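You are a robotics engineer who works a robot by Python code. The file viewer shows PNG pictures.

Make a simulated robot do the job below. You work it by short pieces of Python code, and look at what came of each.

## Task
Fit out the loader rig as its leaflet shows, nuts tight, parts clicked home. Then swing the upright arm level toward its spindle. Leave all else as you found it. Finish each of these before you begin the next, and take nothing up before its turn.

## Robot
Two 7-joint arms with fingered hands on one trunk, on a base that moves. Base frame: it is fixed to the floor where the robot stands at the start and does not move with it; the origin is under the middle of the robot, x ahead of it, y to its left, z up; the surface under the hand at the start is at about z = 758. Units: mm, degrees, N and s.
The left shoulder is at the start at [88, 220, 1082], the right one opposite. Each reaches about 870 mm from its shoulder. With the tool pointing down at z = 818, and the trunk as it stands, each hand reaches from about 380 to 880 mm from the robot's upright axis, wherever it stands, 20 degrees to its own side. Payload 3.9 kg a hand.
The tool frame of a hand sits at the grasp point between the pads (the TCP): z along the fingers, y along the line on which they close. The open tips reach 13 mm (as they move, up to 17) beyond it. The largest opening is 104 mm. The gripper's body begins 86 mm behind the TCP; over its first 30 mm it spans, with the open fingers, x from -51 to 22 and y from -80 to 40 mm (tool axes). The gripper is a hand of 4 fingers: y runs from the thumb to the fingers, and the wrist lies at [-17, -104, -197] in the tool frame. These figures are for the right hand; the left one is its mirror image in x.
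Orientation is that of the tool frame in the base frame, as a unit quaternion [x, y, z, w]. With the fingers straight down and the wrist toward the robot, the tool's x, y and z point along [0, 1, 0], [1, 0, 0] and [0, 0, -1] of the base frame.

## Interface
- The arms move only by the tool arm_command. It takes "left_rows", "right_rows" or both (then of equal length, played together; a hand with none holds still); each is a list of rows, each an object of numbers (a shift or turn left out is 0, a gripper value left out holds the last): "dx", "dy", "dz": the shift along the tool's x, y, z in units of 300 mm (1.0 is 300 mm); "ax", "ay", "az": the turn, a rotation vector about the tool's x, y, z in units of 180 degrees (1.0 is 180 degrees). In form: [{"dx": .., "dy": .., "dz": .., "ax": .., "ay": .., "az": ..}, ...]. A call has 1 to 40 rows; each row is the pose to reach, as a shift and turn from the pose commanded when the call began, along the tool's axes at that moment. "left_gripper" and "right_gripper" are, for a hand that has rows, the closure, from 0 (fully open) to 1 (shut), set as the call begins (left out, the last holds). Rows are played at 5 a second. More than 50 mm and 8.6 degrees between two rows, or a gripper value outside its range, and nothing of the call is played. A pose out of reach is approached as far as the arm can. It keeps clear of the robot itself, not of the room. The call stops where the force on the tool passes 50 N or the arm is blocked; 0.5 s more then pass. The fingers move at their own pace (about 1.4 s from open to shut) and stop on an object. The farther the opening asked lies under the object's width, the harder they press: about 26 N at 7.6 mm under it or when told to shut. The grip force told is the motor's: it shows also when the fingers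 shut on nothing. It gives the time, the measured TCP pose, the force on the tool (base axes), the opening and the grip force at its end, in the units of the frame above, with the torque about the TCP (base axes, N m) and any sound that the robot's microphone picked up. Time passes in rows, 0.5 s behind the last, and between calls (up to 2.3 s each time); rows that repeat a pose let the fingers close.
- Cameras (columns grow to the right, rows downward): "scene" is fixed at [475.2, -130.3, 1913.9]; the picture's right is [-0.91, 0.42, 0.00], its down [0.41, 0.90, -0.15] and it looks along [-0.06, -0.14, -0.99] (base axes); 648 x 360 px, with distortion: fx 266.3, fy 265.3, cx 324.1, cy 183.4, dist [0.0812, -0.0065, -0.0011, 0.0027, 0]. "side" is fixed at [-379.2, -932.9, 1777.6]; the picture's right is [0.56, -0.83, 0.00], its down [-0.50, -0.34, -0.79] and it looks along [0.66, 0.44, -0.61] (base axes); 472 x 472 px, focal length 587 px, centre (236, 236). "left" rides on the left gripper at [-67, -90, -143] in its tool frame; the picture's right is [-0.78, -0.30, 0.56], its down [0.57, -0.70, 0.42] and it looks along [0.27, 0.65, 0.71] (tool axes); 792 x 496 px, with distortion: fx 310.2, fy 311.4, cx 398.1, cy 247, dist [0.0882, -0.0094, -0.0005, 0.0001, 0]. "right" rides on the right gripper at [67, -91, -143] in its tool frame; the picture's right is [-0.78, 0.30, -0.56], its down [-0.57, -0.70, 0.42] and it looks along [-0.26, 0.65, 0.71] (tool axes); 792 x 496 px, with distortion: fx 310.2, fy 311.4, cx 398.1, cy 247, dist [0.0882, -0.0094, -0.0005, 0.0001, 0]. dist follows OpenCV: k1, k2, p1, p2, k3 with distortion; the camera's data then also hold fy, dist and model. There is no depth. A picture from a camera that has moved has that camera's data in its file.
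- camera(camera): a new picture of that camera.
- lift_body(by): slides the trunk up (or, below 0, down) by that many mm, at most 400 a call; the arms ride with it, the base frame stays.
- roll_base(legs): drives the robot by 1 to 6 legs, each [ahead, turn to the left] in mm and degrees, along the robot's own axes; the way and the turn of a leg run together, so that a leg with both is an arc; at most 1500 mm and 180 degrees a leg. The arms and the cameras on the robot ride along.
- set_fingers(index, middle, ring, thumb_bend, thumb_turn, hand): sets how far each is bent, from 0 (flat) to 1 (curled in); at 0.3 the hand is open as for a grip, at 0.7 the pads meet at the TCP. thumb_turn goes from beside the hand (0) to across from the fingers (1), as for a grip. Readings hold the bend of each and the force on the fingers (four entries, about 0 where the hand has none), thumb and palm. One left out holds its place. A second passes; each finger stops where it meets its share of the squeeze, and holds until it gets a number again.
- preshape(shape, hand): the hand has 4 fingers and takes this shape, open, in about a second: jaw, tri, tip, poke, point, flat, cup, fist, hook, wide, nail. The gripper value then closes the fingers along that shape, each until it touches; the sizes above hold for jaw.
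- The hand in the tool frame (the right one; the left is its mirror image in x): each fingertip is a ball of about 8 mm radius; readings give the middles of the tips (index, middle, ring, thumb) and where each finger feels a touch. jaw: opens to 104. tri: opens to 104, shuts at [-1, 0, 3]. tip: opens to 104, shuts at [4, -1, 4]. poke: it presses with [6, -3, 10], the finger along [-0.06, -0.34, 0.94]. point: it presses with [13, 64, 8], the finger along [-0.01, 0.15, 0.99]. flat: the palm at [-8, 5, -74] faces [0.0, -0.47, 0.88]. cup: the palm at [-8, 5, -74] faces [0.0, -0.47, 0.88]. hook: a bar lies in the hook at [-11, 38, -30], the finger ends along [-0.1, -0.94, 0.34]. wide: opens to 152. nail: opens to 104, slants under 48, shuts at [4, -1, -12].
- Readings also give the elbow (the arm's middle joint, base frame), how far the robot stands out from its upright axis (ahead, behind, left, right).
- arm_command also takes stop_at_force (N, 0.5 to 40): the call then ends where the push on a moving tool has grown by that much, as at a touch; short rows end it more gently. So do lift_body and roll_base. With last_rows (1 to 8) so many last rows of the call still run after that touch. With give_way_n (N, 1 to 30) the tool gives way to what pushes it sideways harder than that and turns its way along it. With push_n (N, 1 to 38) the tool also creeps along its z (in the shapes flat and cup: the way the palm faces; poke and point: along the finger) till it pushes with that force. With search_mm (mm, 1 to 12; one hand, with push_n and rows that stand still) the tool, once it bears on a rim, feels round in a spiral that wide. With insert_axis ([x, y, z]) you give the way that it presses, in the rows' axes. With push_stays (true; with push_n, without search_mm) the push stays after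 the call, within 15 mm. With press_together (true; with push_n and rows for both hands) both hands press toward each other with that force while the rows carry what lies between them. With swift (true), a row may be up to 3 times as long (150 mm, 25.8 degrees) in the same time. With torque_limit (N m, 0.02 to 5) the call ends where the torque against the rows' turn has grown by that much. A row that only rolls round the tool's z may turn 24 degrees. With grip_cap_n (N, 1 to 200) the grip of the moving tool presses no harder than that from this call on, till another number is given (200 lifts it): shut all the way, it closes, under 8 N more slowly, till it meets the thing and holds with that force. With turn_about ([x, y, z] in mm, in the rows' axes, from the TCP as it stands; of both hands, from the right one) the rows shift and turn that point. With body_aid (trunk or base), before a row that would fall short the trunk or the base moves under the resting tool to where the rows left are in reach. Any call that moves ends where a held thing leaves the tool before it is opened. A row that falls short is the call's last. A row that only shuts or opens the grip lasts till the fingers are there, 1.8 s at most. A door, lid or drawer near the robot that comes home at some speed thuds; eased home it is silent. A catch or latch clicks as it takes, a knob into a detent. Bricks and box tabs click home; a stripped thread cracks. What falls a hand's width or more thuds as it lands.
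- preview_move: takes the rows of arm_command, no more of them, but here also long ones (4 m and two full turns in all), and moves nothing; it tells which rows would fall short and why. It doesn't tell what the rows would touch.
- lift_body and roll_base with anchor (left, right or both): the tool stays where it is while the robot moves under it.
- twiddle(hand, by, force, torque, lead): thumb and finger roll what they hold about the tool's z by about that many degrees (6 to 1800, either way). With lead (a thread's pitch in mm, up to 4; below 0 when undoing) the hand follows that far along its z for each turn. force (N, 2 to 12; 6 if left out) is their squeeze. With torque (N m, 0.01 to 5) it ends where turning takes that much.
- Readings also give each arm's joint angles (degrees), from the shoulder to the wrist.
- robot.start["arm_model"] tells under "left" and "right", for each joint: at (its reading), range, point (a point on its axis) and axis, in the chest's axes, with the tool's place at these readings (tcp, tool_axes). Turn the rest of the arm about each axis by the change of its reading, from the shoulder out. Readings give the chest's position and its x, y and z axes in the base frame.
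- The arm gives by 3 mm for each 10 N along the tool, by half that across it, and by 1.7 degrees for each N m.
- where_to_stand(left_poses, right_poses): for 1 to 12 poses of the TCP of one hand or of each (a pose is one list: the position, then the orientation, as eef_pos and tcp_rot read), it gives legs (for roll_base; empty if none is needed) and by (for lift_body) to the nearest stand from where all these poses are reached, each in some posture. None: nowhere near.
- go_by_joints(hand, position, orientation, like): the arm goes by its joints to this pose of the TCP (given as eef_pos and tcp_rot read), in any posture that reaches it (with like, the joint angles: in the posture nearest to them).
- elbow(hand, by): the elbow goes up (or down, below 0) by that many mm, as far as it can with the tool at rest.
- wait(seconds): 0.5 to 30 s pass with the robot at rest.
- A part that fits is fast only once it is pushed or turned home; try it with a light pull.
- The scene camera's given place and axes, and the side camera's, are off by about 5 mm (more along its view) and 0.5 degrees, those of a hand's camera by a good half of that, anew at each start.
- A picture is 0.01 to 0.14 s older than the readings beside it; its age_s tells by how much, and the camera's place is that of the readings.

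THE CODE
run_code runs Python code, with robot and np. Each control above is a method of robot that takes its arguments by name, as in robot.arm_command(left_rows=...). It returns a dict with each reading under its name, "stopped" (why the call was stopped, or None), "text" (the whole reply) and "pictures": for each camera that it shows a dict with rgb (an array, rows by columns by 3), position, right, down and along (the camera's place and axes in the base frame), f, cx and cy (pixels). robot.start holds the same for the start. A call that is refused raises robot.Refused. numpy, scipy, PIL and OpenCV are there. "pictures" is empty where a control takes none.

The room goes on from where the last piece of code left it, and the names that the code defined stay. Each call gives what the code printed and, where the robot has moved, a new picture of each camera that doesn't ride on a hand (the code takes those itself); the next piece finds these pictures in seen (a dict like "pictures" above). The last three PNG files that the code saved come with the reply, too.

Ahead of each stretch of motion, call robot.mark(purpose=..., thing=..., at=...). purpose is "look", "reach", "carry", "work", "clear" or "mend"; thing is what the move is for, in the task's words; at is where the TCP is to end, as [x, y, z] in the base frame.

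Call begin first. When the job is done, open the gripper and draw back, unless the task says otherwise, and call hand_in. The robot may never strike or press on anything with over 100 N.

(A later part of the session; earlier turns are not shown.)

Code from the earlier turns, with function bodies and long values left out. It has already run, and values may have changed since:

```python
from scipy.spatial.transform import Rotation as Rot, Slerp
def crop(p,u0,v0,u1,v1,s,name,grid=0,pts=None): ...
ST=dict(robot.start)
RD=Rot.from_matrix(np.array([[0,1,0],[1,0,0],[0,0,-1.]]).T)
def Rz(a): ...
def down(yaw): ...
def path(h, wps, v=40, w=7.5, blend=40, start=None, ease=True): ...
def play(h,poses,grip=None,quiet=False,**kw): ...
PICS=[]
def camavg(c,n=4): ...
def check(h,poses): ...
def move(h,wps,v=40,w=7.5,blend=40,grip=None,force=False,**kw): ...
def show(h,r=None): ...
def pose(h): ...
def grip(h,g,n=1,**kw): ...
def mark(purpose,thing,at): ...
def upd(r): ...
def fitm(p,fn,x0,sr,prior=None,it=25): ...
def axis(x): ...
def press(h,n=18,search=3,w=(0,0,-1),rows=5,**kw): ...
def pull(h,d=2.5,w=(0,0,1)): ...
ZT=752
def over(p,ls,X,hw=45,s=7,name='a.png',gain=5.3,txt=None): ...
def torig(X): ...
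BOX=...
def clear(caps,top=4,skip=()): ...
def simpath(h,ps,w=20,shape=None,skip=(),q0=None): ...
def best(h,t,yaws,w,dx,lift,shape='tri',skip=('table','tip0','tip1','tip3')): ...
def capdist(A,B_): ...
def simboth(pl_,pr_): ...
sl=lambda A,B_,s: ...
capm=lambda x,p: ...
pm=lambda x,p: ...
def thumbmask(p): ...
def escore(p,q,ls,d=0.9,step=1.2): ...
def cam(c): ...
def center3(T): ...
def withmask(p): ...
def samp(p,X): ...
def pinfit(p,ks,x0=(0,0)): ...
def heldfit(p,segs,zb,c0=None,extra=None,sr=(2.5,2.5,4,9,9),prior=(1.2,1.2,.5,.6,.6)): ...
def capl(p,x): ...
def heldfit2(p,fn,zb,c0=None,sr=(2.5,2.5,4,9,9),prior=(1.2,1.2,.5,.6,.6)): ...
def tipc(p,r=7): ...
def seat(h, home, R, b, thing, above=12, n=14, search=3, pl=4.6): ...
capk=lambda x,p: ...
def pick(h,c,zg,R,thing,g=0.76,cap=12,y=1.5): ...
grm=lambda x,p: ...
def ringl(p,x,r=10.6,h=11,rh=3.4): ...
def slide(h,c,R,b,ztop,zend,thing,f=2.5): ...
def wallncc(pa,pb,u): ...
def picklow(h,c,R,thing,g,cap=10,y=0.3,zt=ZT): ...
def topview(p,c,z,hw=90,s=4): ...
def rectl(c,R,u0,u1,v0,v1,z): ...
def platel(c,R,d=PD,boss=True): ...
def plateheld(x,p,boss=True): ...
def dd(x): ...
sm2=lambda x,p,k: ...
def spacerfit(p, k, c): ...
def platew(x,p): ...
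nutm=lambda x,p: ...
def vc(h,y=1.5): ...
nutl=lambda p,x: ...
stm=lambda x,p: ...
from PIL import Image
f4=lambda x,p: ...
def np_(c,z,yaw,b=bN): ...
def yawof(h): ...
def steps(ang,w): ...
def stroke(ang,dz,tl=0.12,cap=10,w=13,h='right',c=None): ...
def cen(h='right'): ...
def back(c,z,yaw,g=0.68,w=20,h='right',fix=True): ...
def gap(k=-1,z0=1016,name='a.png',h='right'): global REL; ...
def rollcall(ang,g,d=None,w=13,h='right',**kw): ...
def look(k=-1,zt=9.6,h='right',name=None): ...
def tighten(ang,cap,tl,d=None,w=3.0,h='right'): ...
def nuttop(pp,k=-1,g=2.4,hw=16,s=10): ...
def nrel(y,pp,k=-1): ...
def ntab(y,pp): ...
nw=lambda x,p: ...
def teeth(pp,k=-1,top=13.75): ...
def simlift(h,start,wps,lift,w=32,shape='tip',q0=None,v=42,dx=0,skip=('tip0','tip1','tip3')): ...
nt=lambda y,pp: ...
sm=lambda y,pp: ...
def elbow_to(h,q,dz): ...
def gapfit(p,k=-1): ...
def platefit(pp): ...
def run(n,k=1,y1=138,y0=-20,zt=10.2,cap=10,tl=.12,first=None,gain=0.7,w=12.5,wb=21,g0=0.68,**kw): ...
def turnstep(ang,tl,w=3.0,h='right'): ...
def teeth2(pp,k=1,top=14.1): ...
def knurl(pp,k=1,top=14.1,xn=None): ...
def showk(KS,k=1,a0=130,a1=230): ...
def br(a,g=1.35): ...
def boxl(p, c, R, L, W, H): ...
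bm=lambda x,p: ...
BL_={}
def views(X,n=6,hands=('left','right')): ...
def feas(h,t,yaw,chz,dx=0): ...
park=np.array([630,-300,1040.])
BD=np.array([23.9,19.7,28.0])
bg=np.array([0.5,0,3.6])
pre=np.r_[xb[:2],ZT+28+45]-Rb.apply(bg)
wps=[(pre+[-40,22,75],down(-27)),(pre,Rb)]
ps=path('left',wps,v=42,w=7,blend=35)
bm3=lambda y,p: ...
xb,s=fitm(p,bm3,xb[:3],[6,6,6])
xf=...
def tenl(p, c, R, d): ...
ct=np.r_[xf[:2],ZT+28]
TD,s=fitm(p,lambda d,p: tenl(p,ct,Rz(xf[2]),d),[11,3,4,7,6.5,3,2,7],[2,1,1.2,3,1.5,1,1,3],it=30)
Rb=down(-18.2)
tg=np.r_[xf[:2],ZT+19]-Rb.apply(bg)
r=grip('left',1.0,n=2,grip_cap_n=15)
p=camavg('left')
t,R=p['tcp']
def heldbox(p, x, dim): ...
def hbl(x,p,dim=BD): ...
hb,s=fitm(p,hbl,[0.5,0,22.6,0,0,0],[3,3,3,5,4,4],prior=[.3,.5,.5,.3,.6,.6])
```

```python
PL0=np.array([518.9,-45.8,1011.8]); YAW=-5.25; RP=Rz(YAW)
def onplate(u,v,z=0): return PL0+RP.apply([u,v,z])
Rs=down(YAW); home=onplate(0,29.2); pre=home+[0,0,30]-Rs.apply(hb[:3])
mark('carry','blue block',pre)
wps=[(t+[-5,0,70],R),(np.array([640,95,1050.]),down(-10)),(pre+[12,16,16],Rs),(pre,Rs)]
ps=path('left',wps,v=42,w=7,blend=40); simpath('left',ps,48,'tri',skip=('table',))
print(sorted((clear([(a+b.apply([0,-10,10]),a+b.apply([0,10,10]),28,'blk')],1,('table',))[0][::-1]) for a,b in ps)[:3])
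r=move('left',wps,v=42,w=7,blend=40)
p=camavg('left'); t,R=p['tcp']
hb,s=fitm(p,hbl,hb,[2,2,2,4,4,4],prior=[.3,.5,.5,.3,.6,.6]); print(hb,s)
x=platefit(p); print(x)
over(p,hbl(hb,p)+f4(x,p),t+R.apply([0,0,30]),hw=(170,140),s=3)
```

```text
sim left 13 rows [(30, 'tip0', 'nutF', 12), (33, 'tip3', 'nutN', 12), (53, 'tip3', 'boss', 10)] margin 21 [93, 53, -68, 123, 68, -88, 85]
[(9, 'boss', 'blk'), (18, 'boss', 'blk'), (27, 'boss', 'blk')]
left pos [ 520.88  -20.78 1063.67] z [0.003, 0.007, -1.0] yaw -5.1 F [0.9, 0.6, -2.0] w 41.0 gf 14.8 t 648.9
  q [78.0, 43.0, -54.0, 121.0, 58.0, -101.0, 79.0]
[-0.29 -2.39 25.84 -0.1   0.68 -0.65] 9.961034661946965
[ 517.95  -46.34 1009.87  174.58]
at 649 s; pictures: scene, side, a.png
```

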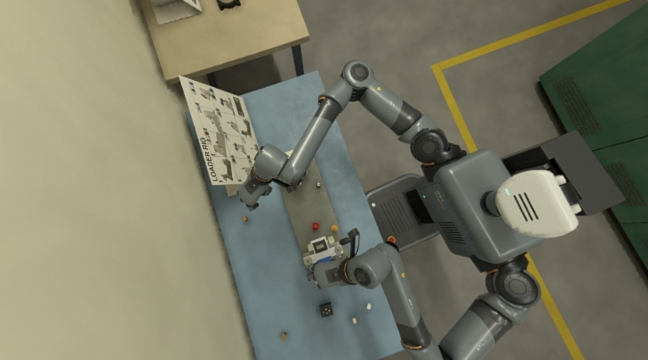

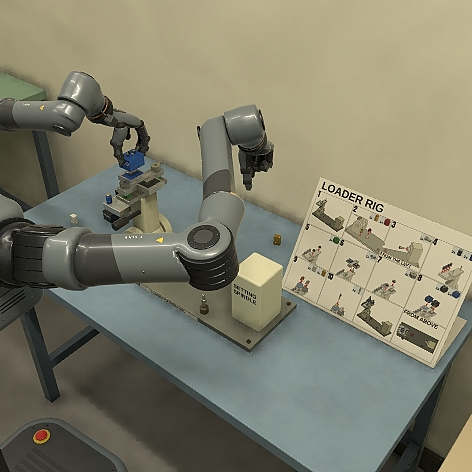

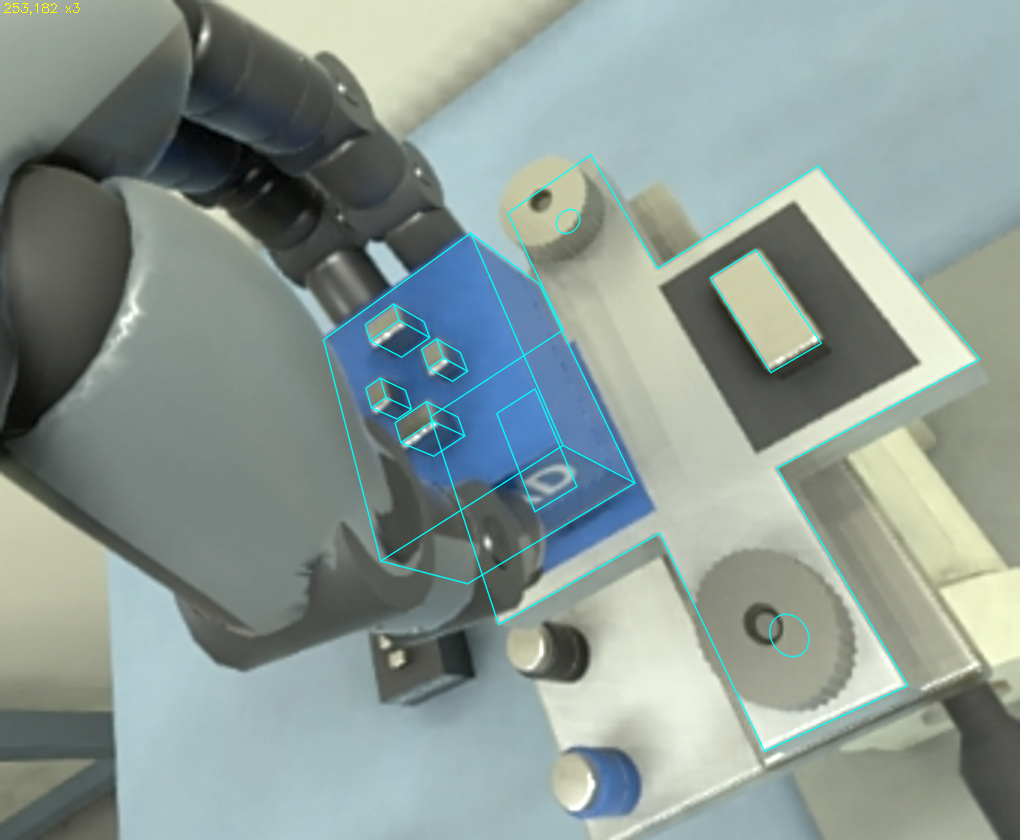

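```python
pa_=PICS[-2]
print(ST['left_fingertips'],ST['left_touch'],ST['left_finger forces'])
for pp in(pa_,p):
    for pr in([.1,.1,.1,.2,.3,.3],[3,3,.1,.2,.3,.3]):
        y,s=fitm(pp,hbl,[1.0,-0.9,25.5,0,0,0],[3,3,5,4,4,4],prior=pr,it=30); print(pp['i'],y,round(s,2))
Image.fromarray(np.hstack([br(crop(pp,330,230,490,390,5,None),1.5 if pp is pa_ else 1.1) for pp in(pa_,p)])).save('a.png')
```

```text
[[-9.1, 28.4, 3.7], [10.7, 29.5, 4.1], [30.5, -5.0, -64.0], [0.3, -30.3, 3.0]] [[-8.0, 22.8, 3.1], [10.7, 22.6, 3.4], None, [0.1, -24.1, 3.0]] [7.4, 6.8, 0.1, 0.0, 14.3, 0.1]
178 [ 1.25 -0.35 24.86  0.35 -0.39  0.28] 10.33
178 [ 1.02 -0.84 24.27 -0.14 -0.15  0.18] 10.33
179 [-1.25 -2.78 25.82 -0.51  1.37 -2.73] 10.52
179 [ 0.72 -0.71 28.29 -0.16  0.94 -0.78] 10.12
at 649 s; pictures: a.png
```

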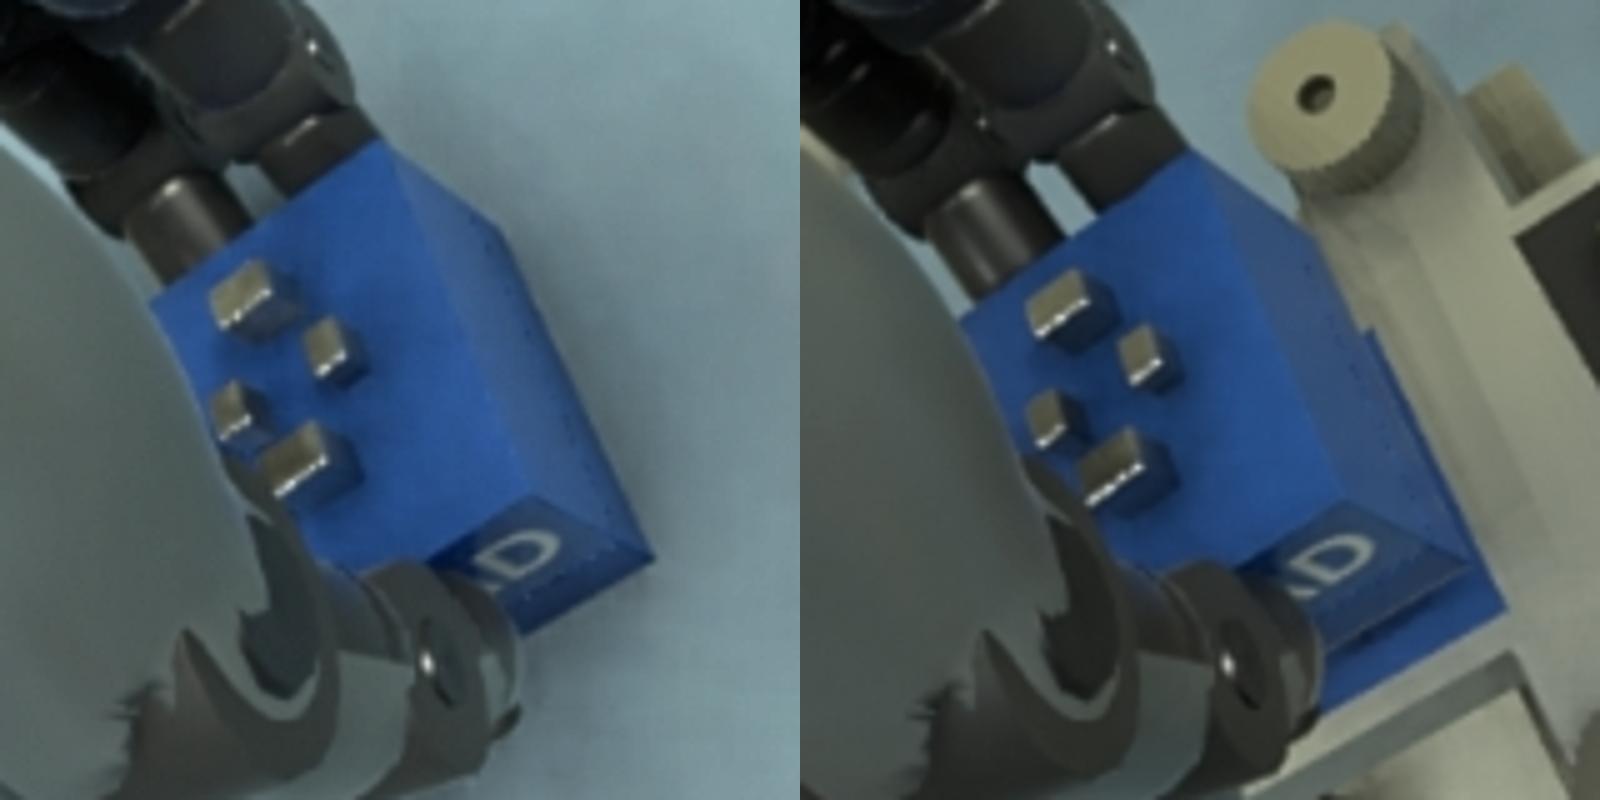

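```python
home=x[:3]+Rz(x[3]-180).apply([0,29.2,0]); b=np.array([0.7,-0.8,28.4]); Rs=down(x[3]-180)
tg=home-Rs.apply(b); mark('carry','blue block',tg)
r=play('left',[(tg+[-.2,-1,19],Rs),(tg+[0,0,13.5],Rs),(tg+[0,0,11],Rs)],grip=1.0,grip_cap_n=22)
mark('work','blue block',tg)
r=press('left',14,3); t,Rt=pose('left'); print('rel',t+Rt.apply(b)-home)
p=camavg('left'); t,R=p['tcp']; x=platefit(p); home=x[:3]+Rz(x[3]-180).apply([0,29.2,0])
hb,s=fitm(p,hbl,[.7,-.8,27,0,0,0],[2,2,5,4,4,4],prior=[1.5,1.5,.1,.3,.6,.6]); print(hb,s,'block rel home',heldbox(p,hb,BD)[0]-home)
over(p,hbl(hb,p)+f4(x,p),t+R.apply([0,0,20]),hw=(150,125),s=3.3)
```

```text
left pos [ 521.02  -17.7  1050.19] z [-0.001, 0.0, -1.0] yaw -5.2 F [0.3, 0.0, -1.0] w 39.9 gf 22.0 t 649.8
left pos [ 522.76  -16.88 1038.49] z [0.009, -0.006, -1.0] yaw -5.3 F [-1.9, 2.5, 1.5] w 36.2 gf 22.0 t 653.5
  > the left tool went since the first touch: [1.1, 1.7, -8.2]
  > heard: snap
  > stopped in row 5 (left hand): it sank and bears again, or is held from two sides; the commanded pose is now the measured one
  moved [  1.75   0.82 -11.7 ] ff [11.0, 10.6, 0.0, 0.0, 22.8, 0.1] meanF [0.7, 0.27, 3.89]
rel [1.59 1.   0.21]
[ 0.96 -0.84 28.53  0.43  0.41 -0.8 ] 11.014169939617911 block rel home [ 1.57  0.55 -1.96]
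at 654 s; pictures: scene, side, a.png
```

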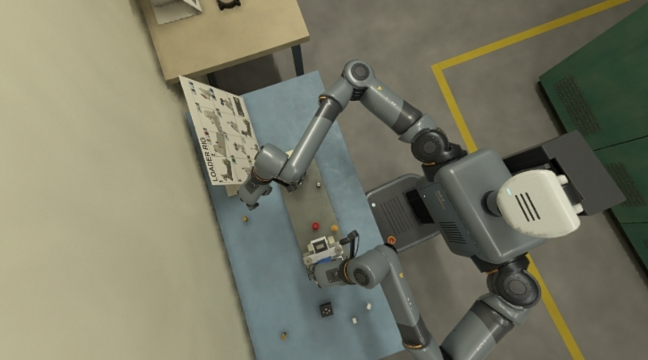

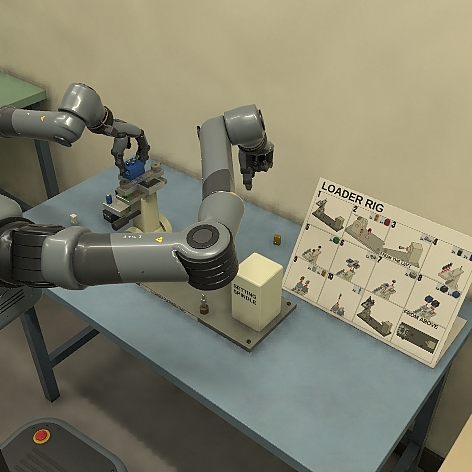

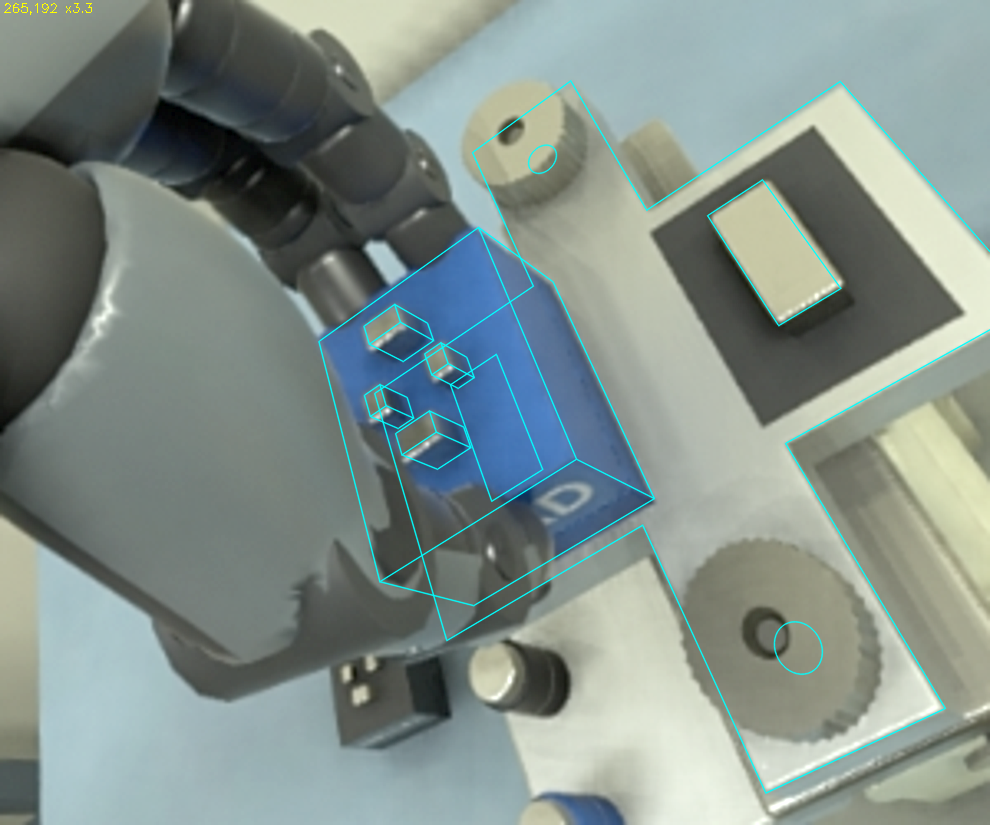

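```python
f=pull('left',5.0)
p=camavg('left'); t,R=p['tcp']; x=platefit(p); home=x[:3]+Rz(x[3]-180).apply([0,29.2,0])
blk=lambda y,p,c=None: (lambda c,Rb: boxl(p,c,Rb,*BD)+tenl(p,c+[0,0,28],Rb,TD))(home+[0,0,y[0]],Rz(x[3]-180+y[1]))
y,s=fitm(p,blk,[0,0],[5,2]); print('height over the plate, yaw',y,s)
```

```text
left pos [ 523.01  -16.93 1038.24] z [0.007, -0.004, -1.0] yaw -5.3 F [-2.5, 1.5, -7.9] w 35.8 gf 22.2 t 654.4
  pull: moved -0.2 of 5.0, force 7.1 [-1.83  0.76 -7.08]
height over the plate, yaw [0.59 0.03] 10.50975501889755
at 654 s; pictures: scene, side
```

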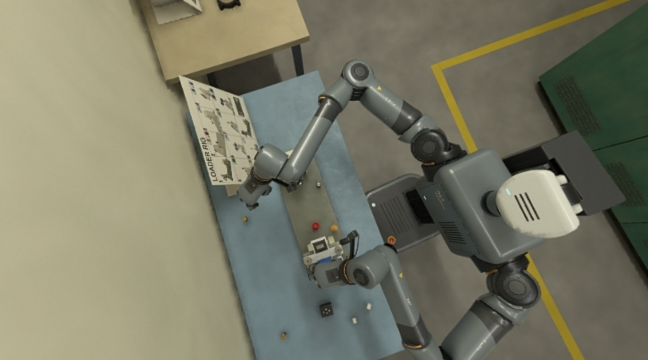

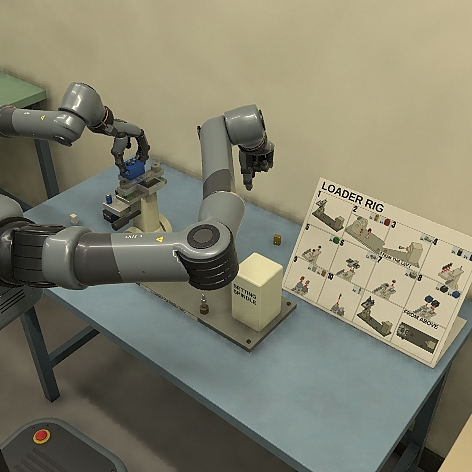

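```python
BOX['blue']=(-24,24,9.5,49,1011,1040); BOX['blueT']=(-13,13,20,38,1040,1050)
t,R=pose('left'); xk=np.array([607.5,175,-10.]); Rb=down(xk[2]); pre=np.r_[xk[:2],ZT+28+45]-Rb.apply(bg)
mark('clear','blue block',t+[0,0,30])
wps=[(t+[0,0,36],R),(np.array([575,120,1060.]),down(-8)),(pre+[0,-2,70],Rb),(pre,Rb)]
ps=[(t,R)]+path('left',wps,v=42,w=7,blend=30); simpath('left',ps,62,'tri',skip=('table','blue')); assert check('left',ps)
r=play('left',ps[:3],grip=0.42,quiet=True) if False else None
mark('reach','black block',pre-[0,0,57])
r=play('left',ps,grip=0.42); print(ST['left_joint angles'])
p=camavg('left')
xk,s=fitm(p,bm3,xk,[6,6,6]); print(xk,s)
over(p,bm3(xk,p)+tenl(p,np.r_[xk[:2],ZT+28],Rz(xk[2]),TD),np.r_[xk[:2],770],hw=(110,90),s=4)
```

```text
sim left 13 rows [(4, 'tip0', 'nutF', 0), (10, 'tip3', 'nutN', 0), (16, 'tip3', 'blueT', 1)] margin 20 [58, 69, -75, 113, 42, -51, 65]
left pos [607.79 175.94 830.53] z [0.001, 0.001, -1.0] yaw -9.8 F [0.1, 0.4, 0.0] w 61.3 gf 0.0 t 659.3
[42.0, 61.2, -55.1, 112.2, 39.3, -60.9, 54.4]
[608.38 175.37 -10.38] 11.458274152993896
at 659 s; pictures: scene, side, a.png
```

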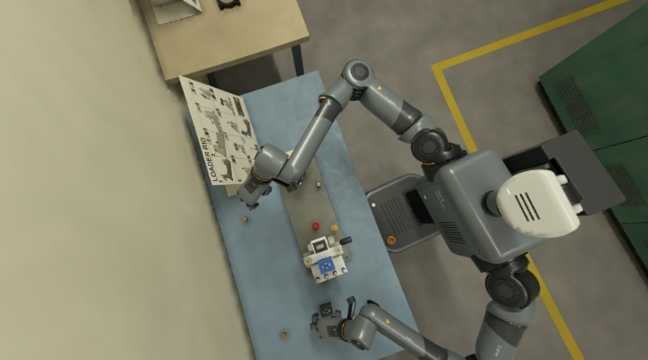

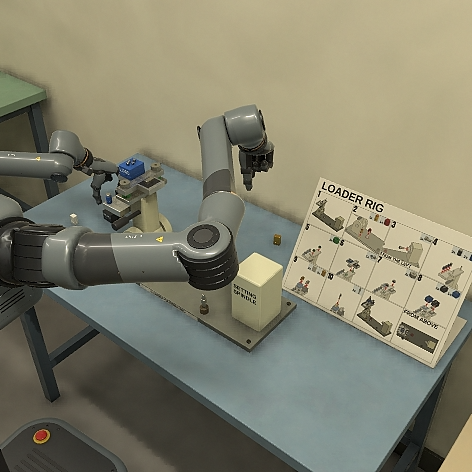

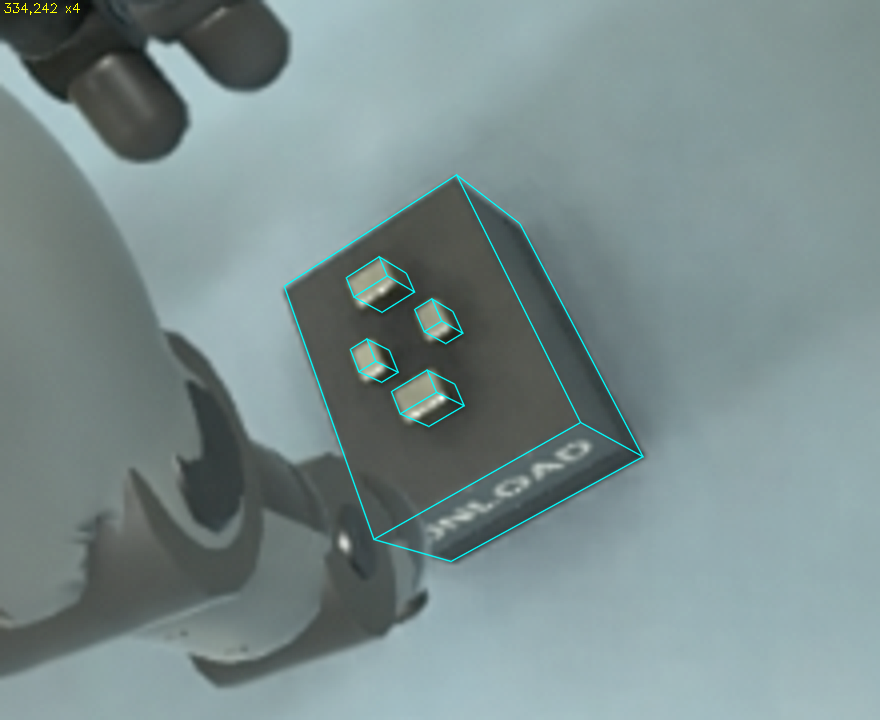

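```python
Rb=down(xk[2]); tg=np.r_[xk[:2],ZT+16]-Rb.apply(bg)
mark('reach','black block',tg)
r=move('left',[(tg+[0,0,26],Rb),(tg,Rb)],v=18,blend=6,quiet=True)
r=grip('left',1.0,n=2,grip_cap_n=22); print(ST['left_touch'])
p=camavg('left'); t,R=p['tcp']
hb,s=fitm(p,hbl,[0.5,-.6,20.5,0,0,0],[3,3,3,5,4,4],prior=[.6,1.5,.3,.3,.6,.6]); print(hb,s)
assert abs(hb[0])<3 and max(abs(hb[3:]))<3 and ST['left_gripper_width']>30
Rs=down(YAW); home=onplate(0,-29.2); pre=home+[0,0,28]-Rs.apply(hb[:3])
mark('carry','black block',pre)
wps=[(t+[0,0,70],R),(np.array([580,135,1075.]),down(-8)),(pre+[4,40,42],Rs),(pre+[0,0,26],Rs),(pre,Rs)]
ps=path('left',wps,v=42,w=7,blend=25); simpath('left',ps,48,'tri',skip=('table',))
print([ (torig((a+b.apply(hb[:3]))[None])[0].round().tolist()) for a,b in ps[6:]])
```

```text
left pos [608.88 172.98 772.86] z [-0.0, 0.0, -1.0] yaw -10.3 F [0.5, 0.7, 0.1] w 39.6 gf 21.6 t 662.4
  tips [[-9.8, 27.7, 3.8], [10.6, 27.7, 4.6], [30.0, -7.1, -61.2], [1.1, -31.4, 3.2]] ff [10.7, 10.5, 0.1, 0.0, 21.0, 0.0]
[[-9.0, 23.4, 3.8], [10.9, 23.5, 4.0], None, [0.9, -26.2, 3.6]]
[ 1.8  -0.96 23.17  0.04 -0.72 -0.2 ] 8.498493688188898
sim left 15 rows [(27, 'tip1', 'nutF', 14), (28, 'tip1', 'blue', 14), (42, 'tip3', 'blueT', 11)] margin 22 [105, 45, -79, 116, 72, -82, 92]
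[[47.0, 194.0, 1012.0], [42.0, 182.0, 1047.0], [33.0, 148.0, 1058.0], [23.0, 109.0, 1065.0], [14.0, 69.0, 1072.0], [4.0, 30.0, 1078.0], [-0.0, -9.0, 1074.0], [-1.0, -30.0, 1054.0], [-1.0, -30.0, 1040.0]]
at 662 s; pictures: scene, side
```

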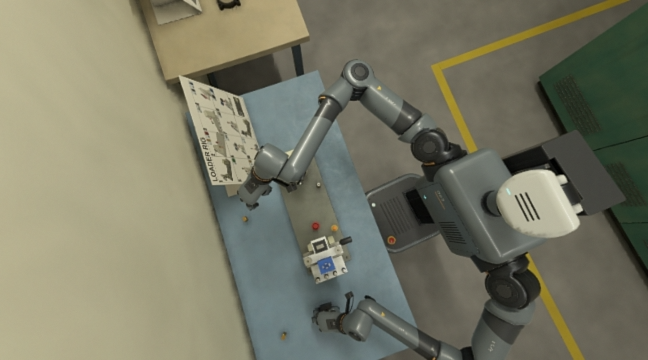

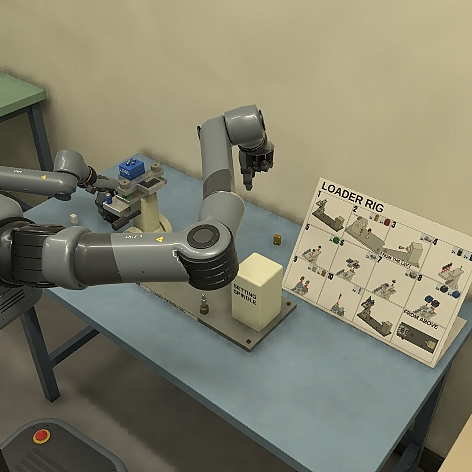

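```python
r=move('left',wps,v=42,w=7,blend=25)
p=camavg('left'); t,R=p['tcp']
hb2,s=fitm(p,hbl,hb+[0,0,1,0,0,0],[2,2,4,4,4,4],prior=[1.5,1.5,.1,.3,.6,.6]); print(hb2,s)
nutc=lambda x,p: sum([nw(np.r_[(x[:3]+Rz(x[3]).apply([52*k,0,2.2]))],p) for k in(-1,1)],[])
def pfit2(p,blocks=(),x0=None):
    # plate outline, nuts and the blocks that are already on
    def fn(x,p):
        R=Rz(x[3]-180); ls=platel(np.array(x[:3]),R,boss=False)[:1]+nutc(x,p)
        for v in blocks: ls+=boxl(p,x[:3]+R.apply([0,v,0.3]),R,*BD)
        return ls
    x,s=fitm(p,fn,[*PL0,180+YAW] if x0 is None else x0,[4,4,4,1.5],prior=[.3,.3,.3,.8]); return x,s,fn
x,s,fn=pfit2(p,(29.2,)); print(x,s,platefit(p))
over(p,hbl(hb2,p)+fn(x,p),t+R.apply([0,0,30]),hw=(170,140),s=3)
```

```text
left pos [ 515.6   -75.14 1063.24] z [0.0, -0.005, -1.0] yaw -5.5 F [-1.3, -0.5, -1.3] w 39.0 gf 22.4 t 665.8
  q [86.0, 36.0, -60.0, 115.0, 59.0, -98.0, 85.0]
[ 1.69 -0.94 28.94 -0.55  0.11 -1.35] 8.09263176221201
[ 518.46  -45.81 1010.36  174.71] 9.064186856480312 [ 518.39  -45.93 1010.52  174.74]
at 666 s; pictures: scene, side, a.png
```

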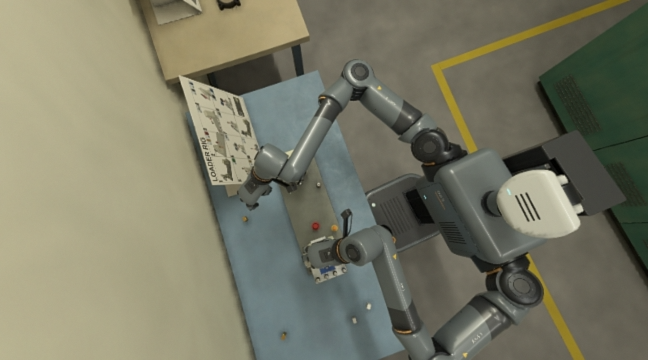

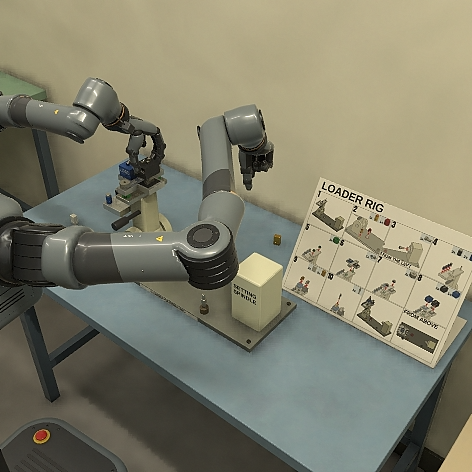

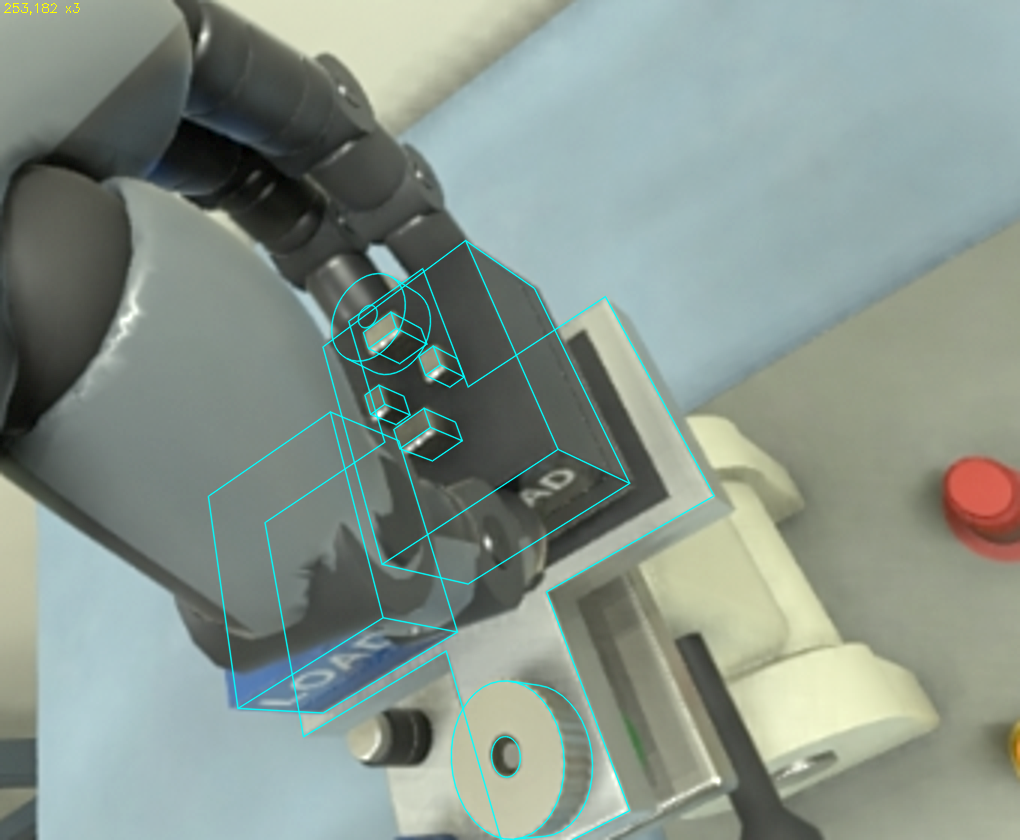

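```python
home=x[:3]+Rz(x[3]-180).apply([0,-29.2,0]); b=np.array([0.9,-2.0,28.5]); Rs=down(x[3]-180-0.3)
ok=seat('left',home,Rs,b,'black block',above=11.5,n=14,search=3,pl=5.0); print(ok)
p=camavg('left'); t,R=p['tcp']; x,s,fn=pfit2(p,(29.2,)); home=x[:3]+Rz(x[3]-180).apply([0,-29.2,0])
y,s=fitm(p,blk,[0,0],[5,2]); print('height over the plate, yaw',y,s)
over(p,blk(y,p)+fn(x,p),t+R.apply([0,0,20]),hw=(150,125),s=3.3)
```

```text
left pos [ 518.23  -76.72 1038.3 ] z [0.014, 0.003, -1.0] yaw -5.6 F [-1.0, 0.7, 2.0] w 35.3 gf 22.5 t 669.5
  > the left tool went since the first touch: [0.1, -0.5, -0.7]
  > heard: snap
  > stopped in row 5 (left hand): it sank and bears again, or is held from two sides; the commanded pose is now the measured one
  moved [  0.74  -0.84 -13.19] ff [10.8, 11.3, 0.1, 0.0, 23.3, 0.0] meanF [0.19, -0.64, 4.18]
  seat rel home [ 0.97 -0.65 -0.58]
left pos [ 518.3   -76.71 1040.51] z [0.013, 0.006, -1.0] yaw -5.6 F [-2.5, -0.1, -8.6] w 34.9 gf 22.0 t 670.3
  pull: moved 2.2 of 5.0, force 7.3 [-1.96 -0.34 -7.26]
True
height over the plate, yaw [-0.04  0.36] 8.984766715990029
at 670 s; pictures: scene, side, a.png
```

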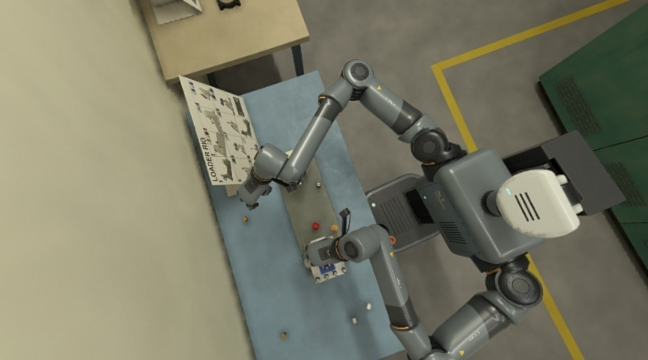

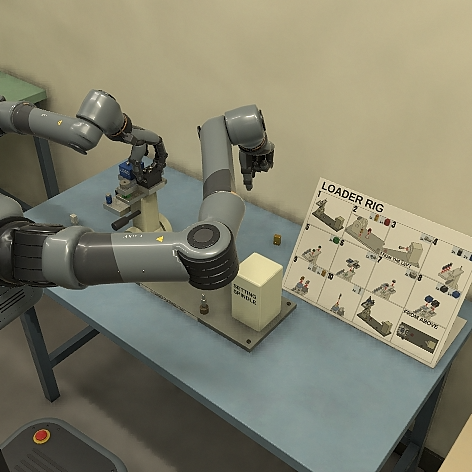

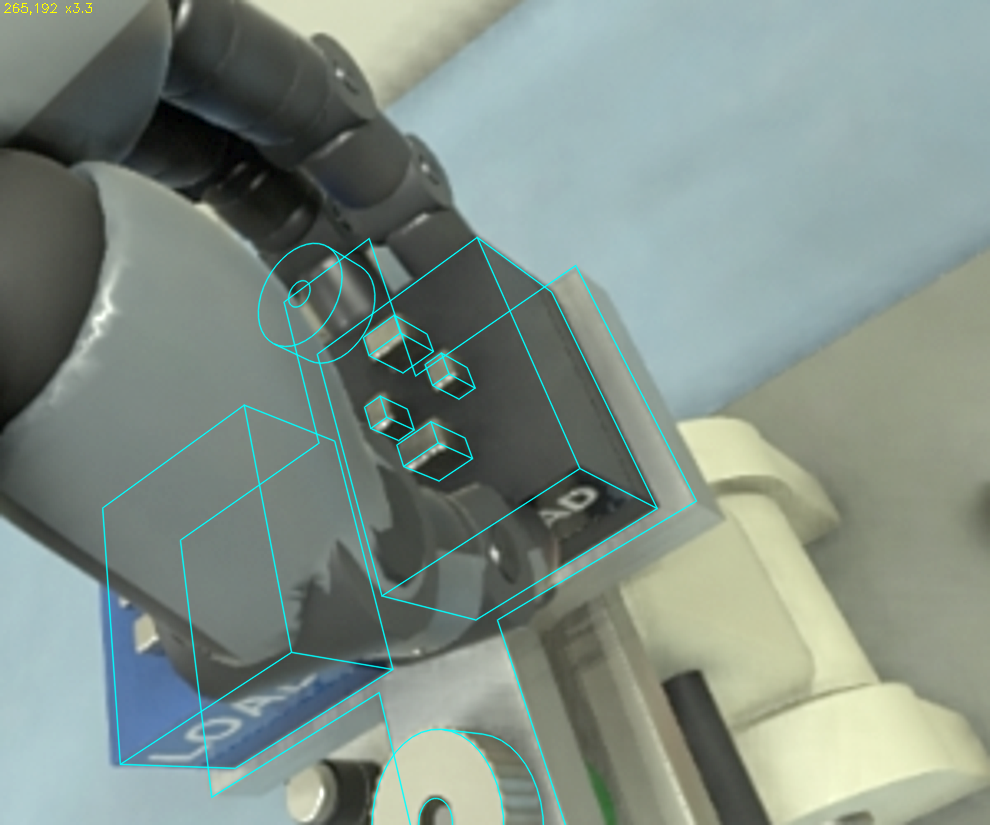

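```python
BOX['black']=(-24,24,-49,-9.5,1011,1040); BOX['blackT']=(-13,13,-38,-20,1040,1050)
t,R=pose('left'); bj=np.array([1.6,0.6,3.6])
xj=np.array([449,231,-132.]); Rb=down(xj[2]); pre=np.r_[xj[:2],ZT+26+34]-Rb.apply(bj)
mark('clear','black block',t+[0,0,40])
ps=[(t,R)]+path('left',[(t+[0,0,30],R)],v=20,ease=False)
r=play('left',ps,grip=0.44,quiet=True)
mark('reach','white jaw',pre-[0,0,41])
t,R=pose('left')
wps=[(t+[0,25,22],down(-14)),(np.array([510,150,1060.]),down(-65)),(pre+[8,-6,70],down(-122)),(pre,Rb)]
ps=path('left',wps,v=42,w=8.2,blend=30); simpath('left',ps,34,'tri',skip=('table',))
r=move('left',wps,v=42,w=8.2,blend=30,grip=0.68)
p=camavg('left')
jf,s=fitm(p,bm,[*xj,8.7,6.15,26],[6,6,8,1,1,4],it=40); print(jf,s)
over(p,bm(jf,p),np.r_[jf[:2],765],hw=(50,45),s=8,gain=4)
```

```text
sim left 18 rows [(23, 'tip0', 'blueT', 3), (24, 'tip0', 'blackT', 0), (24, 'tip3', 'blackT', 0)] margin 16 [43, 71, -48, 107, 115, -87, -92]
left pos [447.72 231.8  812.5 ] z [0.005, 0.0, -1.0] yaw -132.1 F [0.9, 0.1, 1.0] w 32.2 gf 0.1 t 677.7
  q [32.0, 63.0, -34.0, 107.0, 107.0, -95.0, -89.0]
[ 449.44  232.03 -131.19    8.87    6.16   26.83] 9.742156119383939
at 678 s; pictures: scene, side, a.png
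```

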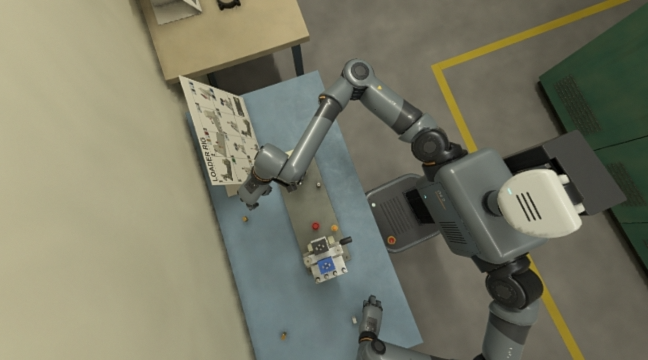

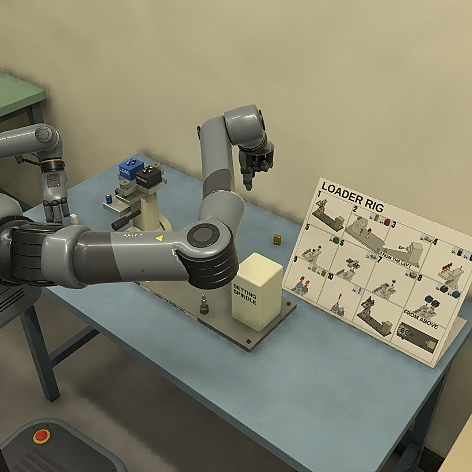

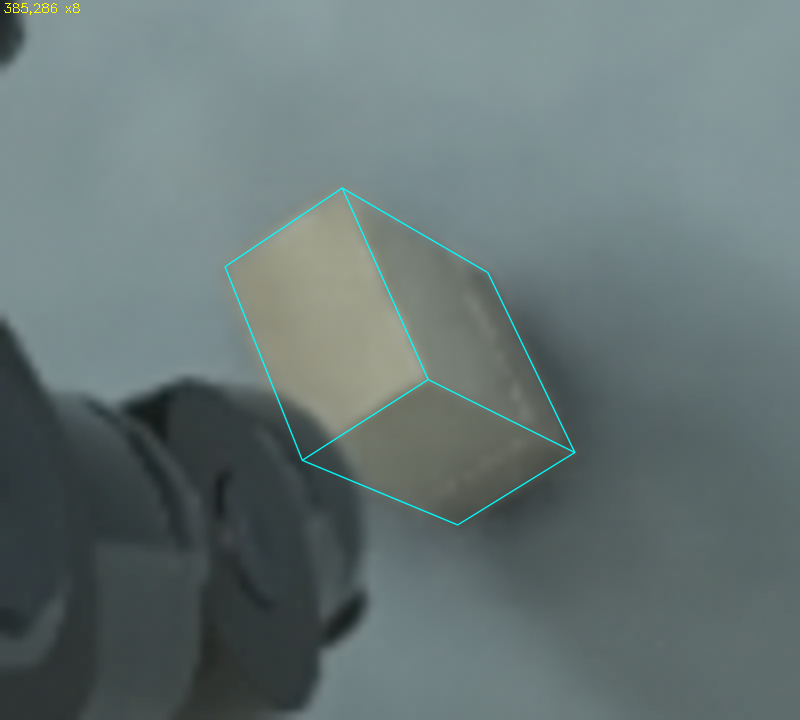

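```python
JD=np.array([8.85,6.15,26.6])
def pickjaw(h,jf,thing,yaw=None,zg=18.5,cap=12,g=0.70):
    s=1 if h=='left' else -1; b=np.array([1.5*s,0.5,3.6])
    Rb=down(jf[2] if yaw is None else yaw); tg=np.r_[jf[:2],ZT+zg]-Rb.apply(b); t,_=pose(h)
    mark('reach',thing,tg)
    r=move(h,[(tg+[0,0,(t[2]-tg[2])*.5],Rb),(tg,Rb)],v=16,blend=6,grip=g,quiet=True)
    r=grip(h,1.0,n=2,grip_cap_n=cap); print(ST[h+'_touch'])
    p=camavg(h); t,R=p['tcp']
    hj,sc=fitm(p,lambda x,p:hbl(x,p,JD),[1.5*s,0,zg+3.6,0,0,0],[3,3,3,10,6,6],prior=[.5,.8,.5,.3,.5,.5],it=35); print('held',hj,sc)
    over(p,hbl(hj,p,JD),t+R.apply([0,0,8]),hw=(55,50),s=8,gain=4.5)
    return hj
hj=pickjaw('left',jf,'white jaw')
```

```text
left pos [448.89 232.92 775.09] z [0.0, -0.003, -1.0] yaw -131.3 F [1.1, 0.4, -0.2] w 12.0 gf 12.3 t 680.4
  tips [[-6.8, 5.8, 1.5], [10.9, 12.7, 4.2], [29.5, -7.0, -57.6], [-0.8, -12.1, 1.4]] ff [2.0, 6.5, 0.0, 0.0, 7.8, 0.0]
[[-1.7, 3.5, 1.7], [8.1, 9.4, 4.6], None, [1.5, -5.7, 1.9]]
held [  2.49  -1.05  20.79 -19.36   3.65   0.56] 8.014853113403488
at 680 s; pictures: scene, side, a.png
```

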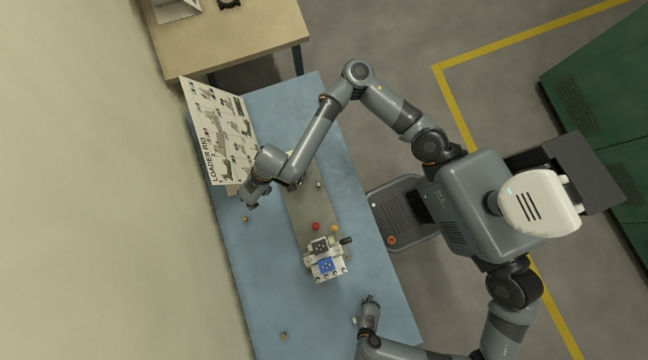

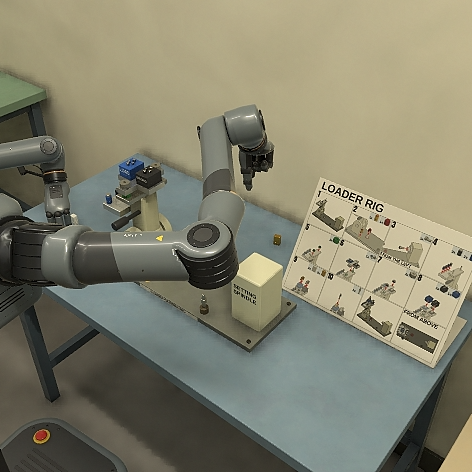

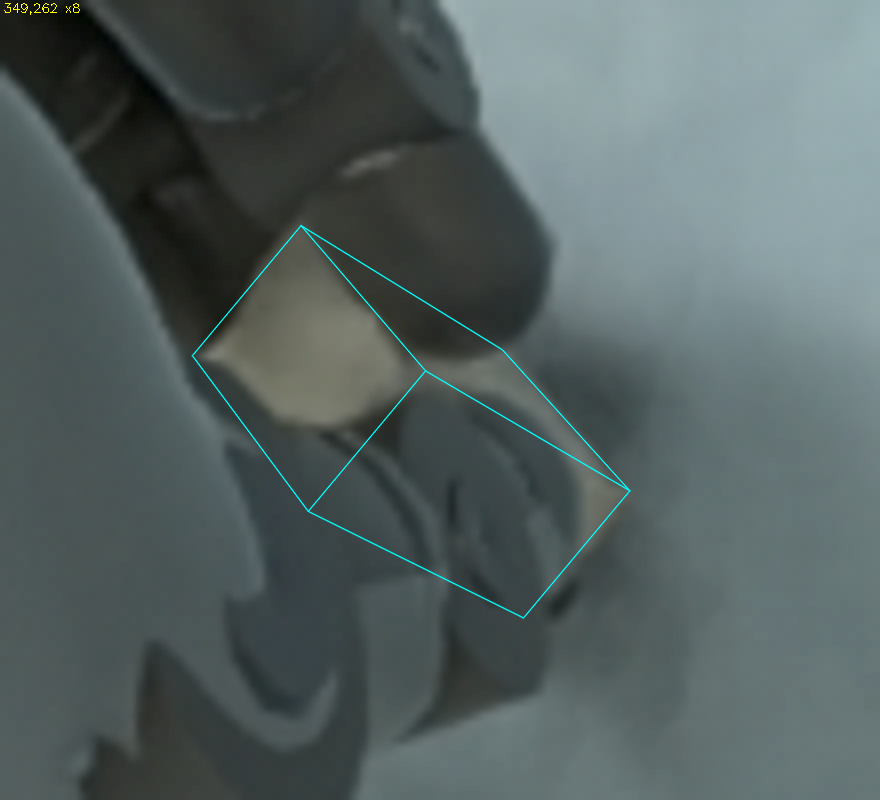

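```python
p=PICS[-1]; t,R=p['tcp']
y,s=fitm(p,lambda x,p:hbl(np.r_[x,0,0],p,JD),[2.5,0,22.5,-20],[3,3,3,10],prior=[.3,.5,.5,.2],it=35); print(y,s); hj=np.r_[y,0,0]; pj0=p
TU=10.8
def jawgoal(h,hj,home,yaw,above):
    # hand pose that puts the held jaw upright with the given yaw, its underside 'above' over home
    Rj=Rz(yaw); Rh=Rj*RD*Rot.from_euler('xyz',[hj[4],hj[5],hj[3]],degrees=True).inv()
    return home+[0,0,above]-Rh.apply(hj[:3]),Rh
pre,Rs=jawgoal('left',hj,onplate(TU,-29.2,28.2),YAW-90,24)
mark('carry','white jaw',pre)
wps=[(t+[0,0,70],R),(np.array([490,150,1075.]),down(-122)),(pre+[-6,50,16],Rs),(pre+[0,6,8],Rs),(pre,Rs)]
ps=path('left',wps,v=42,w=7,blend=35); simpath('left',ps,14,'tri',skip=('table',))
r=move('left',wps,v=42,w=7,blend=35); print(ST['left_fingertips'],ST['left_touch'],ST['left_finger forces'])
p=camavg('left'); t,R=p['tcp']
hj2,s=fitm(p,lambda x,p:hbl(x,p,JD),hj,[2.5,2.5,2.5,8,6,6],prior=[.6,.8,.5,.3,.5,.5],it=35); print(hj2,s)
x,s,fn=pfit2(p,(29.2,-29.2)); print(x,s)
over(p,hbl(hj2,p,JD)+fn(x,p)+tenl(p,x[:3]+Rz(x[3]-180).apply([0,-29.2,28.2]),Rz(x[3]-180),TD),t+R.apply([0,0,30]),hw=(110,90),s=4.5,gain=4)
Image.fromarray(np.hstack([over(pp,[],pp['tcp'][0]+[0,0,-8],hw=(50,50),s=7,name=None,gain=g_) for pp,g_ in((pj0,5.5),(p,4))])).save('b.png')
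```

```text
[  3.62   1.26  22.04 -25.6 ] 8.651116556049308
sim left 15 rows [(24, 'tip0', 'blackT', 14), (25, 'tip1', 'blackT', 14), (35, 'tip1', 'blueT', 11)] margin 17 [89, 33, -51, 79, 120, -90, -50]
left pos [ 526.91  -73.65 1083.8 ] z [-0.002, 0.002, -1.0] yaw -120.8 F [0.0, 0.1, -0.2] w 8.8 gf 11.8 t 683.9
  q [86.0, 29.0, -44.0, 78.0, 114.0, -95.0, -49.0]
[[-7.0, 5.0, 2.8], [11.0, 12.2, 3.8], [29.6, -4.5, -64.2], [0.3, -13.6, 1.8]] [[-0.5, 3.0, 2.4], [10.1, 8.6, 6.1], None, [1.0, -6.5, 2.0]] [1.4, 8.9, 0.0, 0.0, 9.0, 0.0]
[  4.41   0.33  23.75 -24.64   1.02   0.11] 8.530571790733909
[ 518.24  -44.34 1011.95  174.65] 11.129893125992789
at 684 s; pictures: scene, side, a.png, b.png
```

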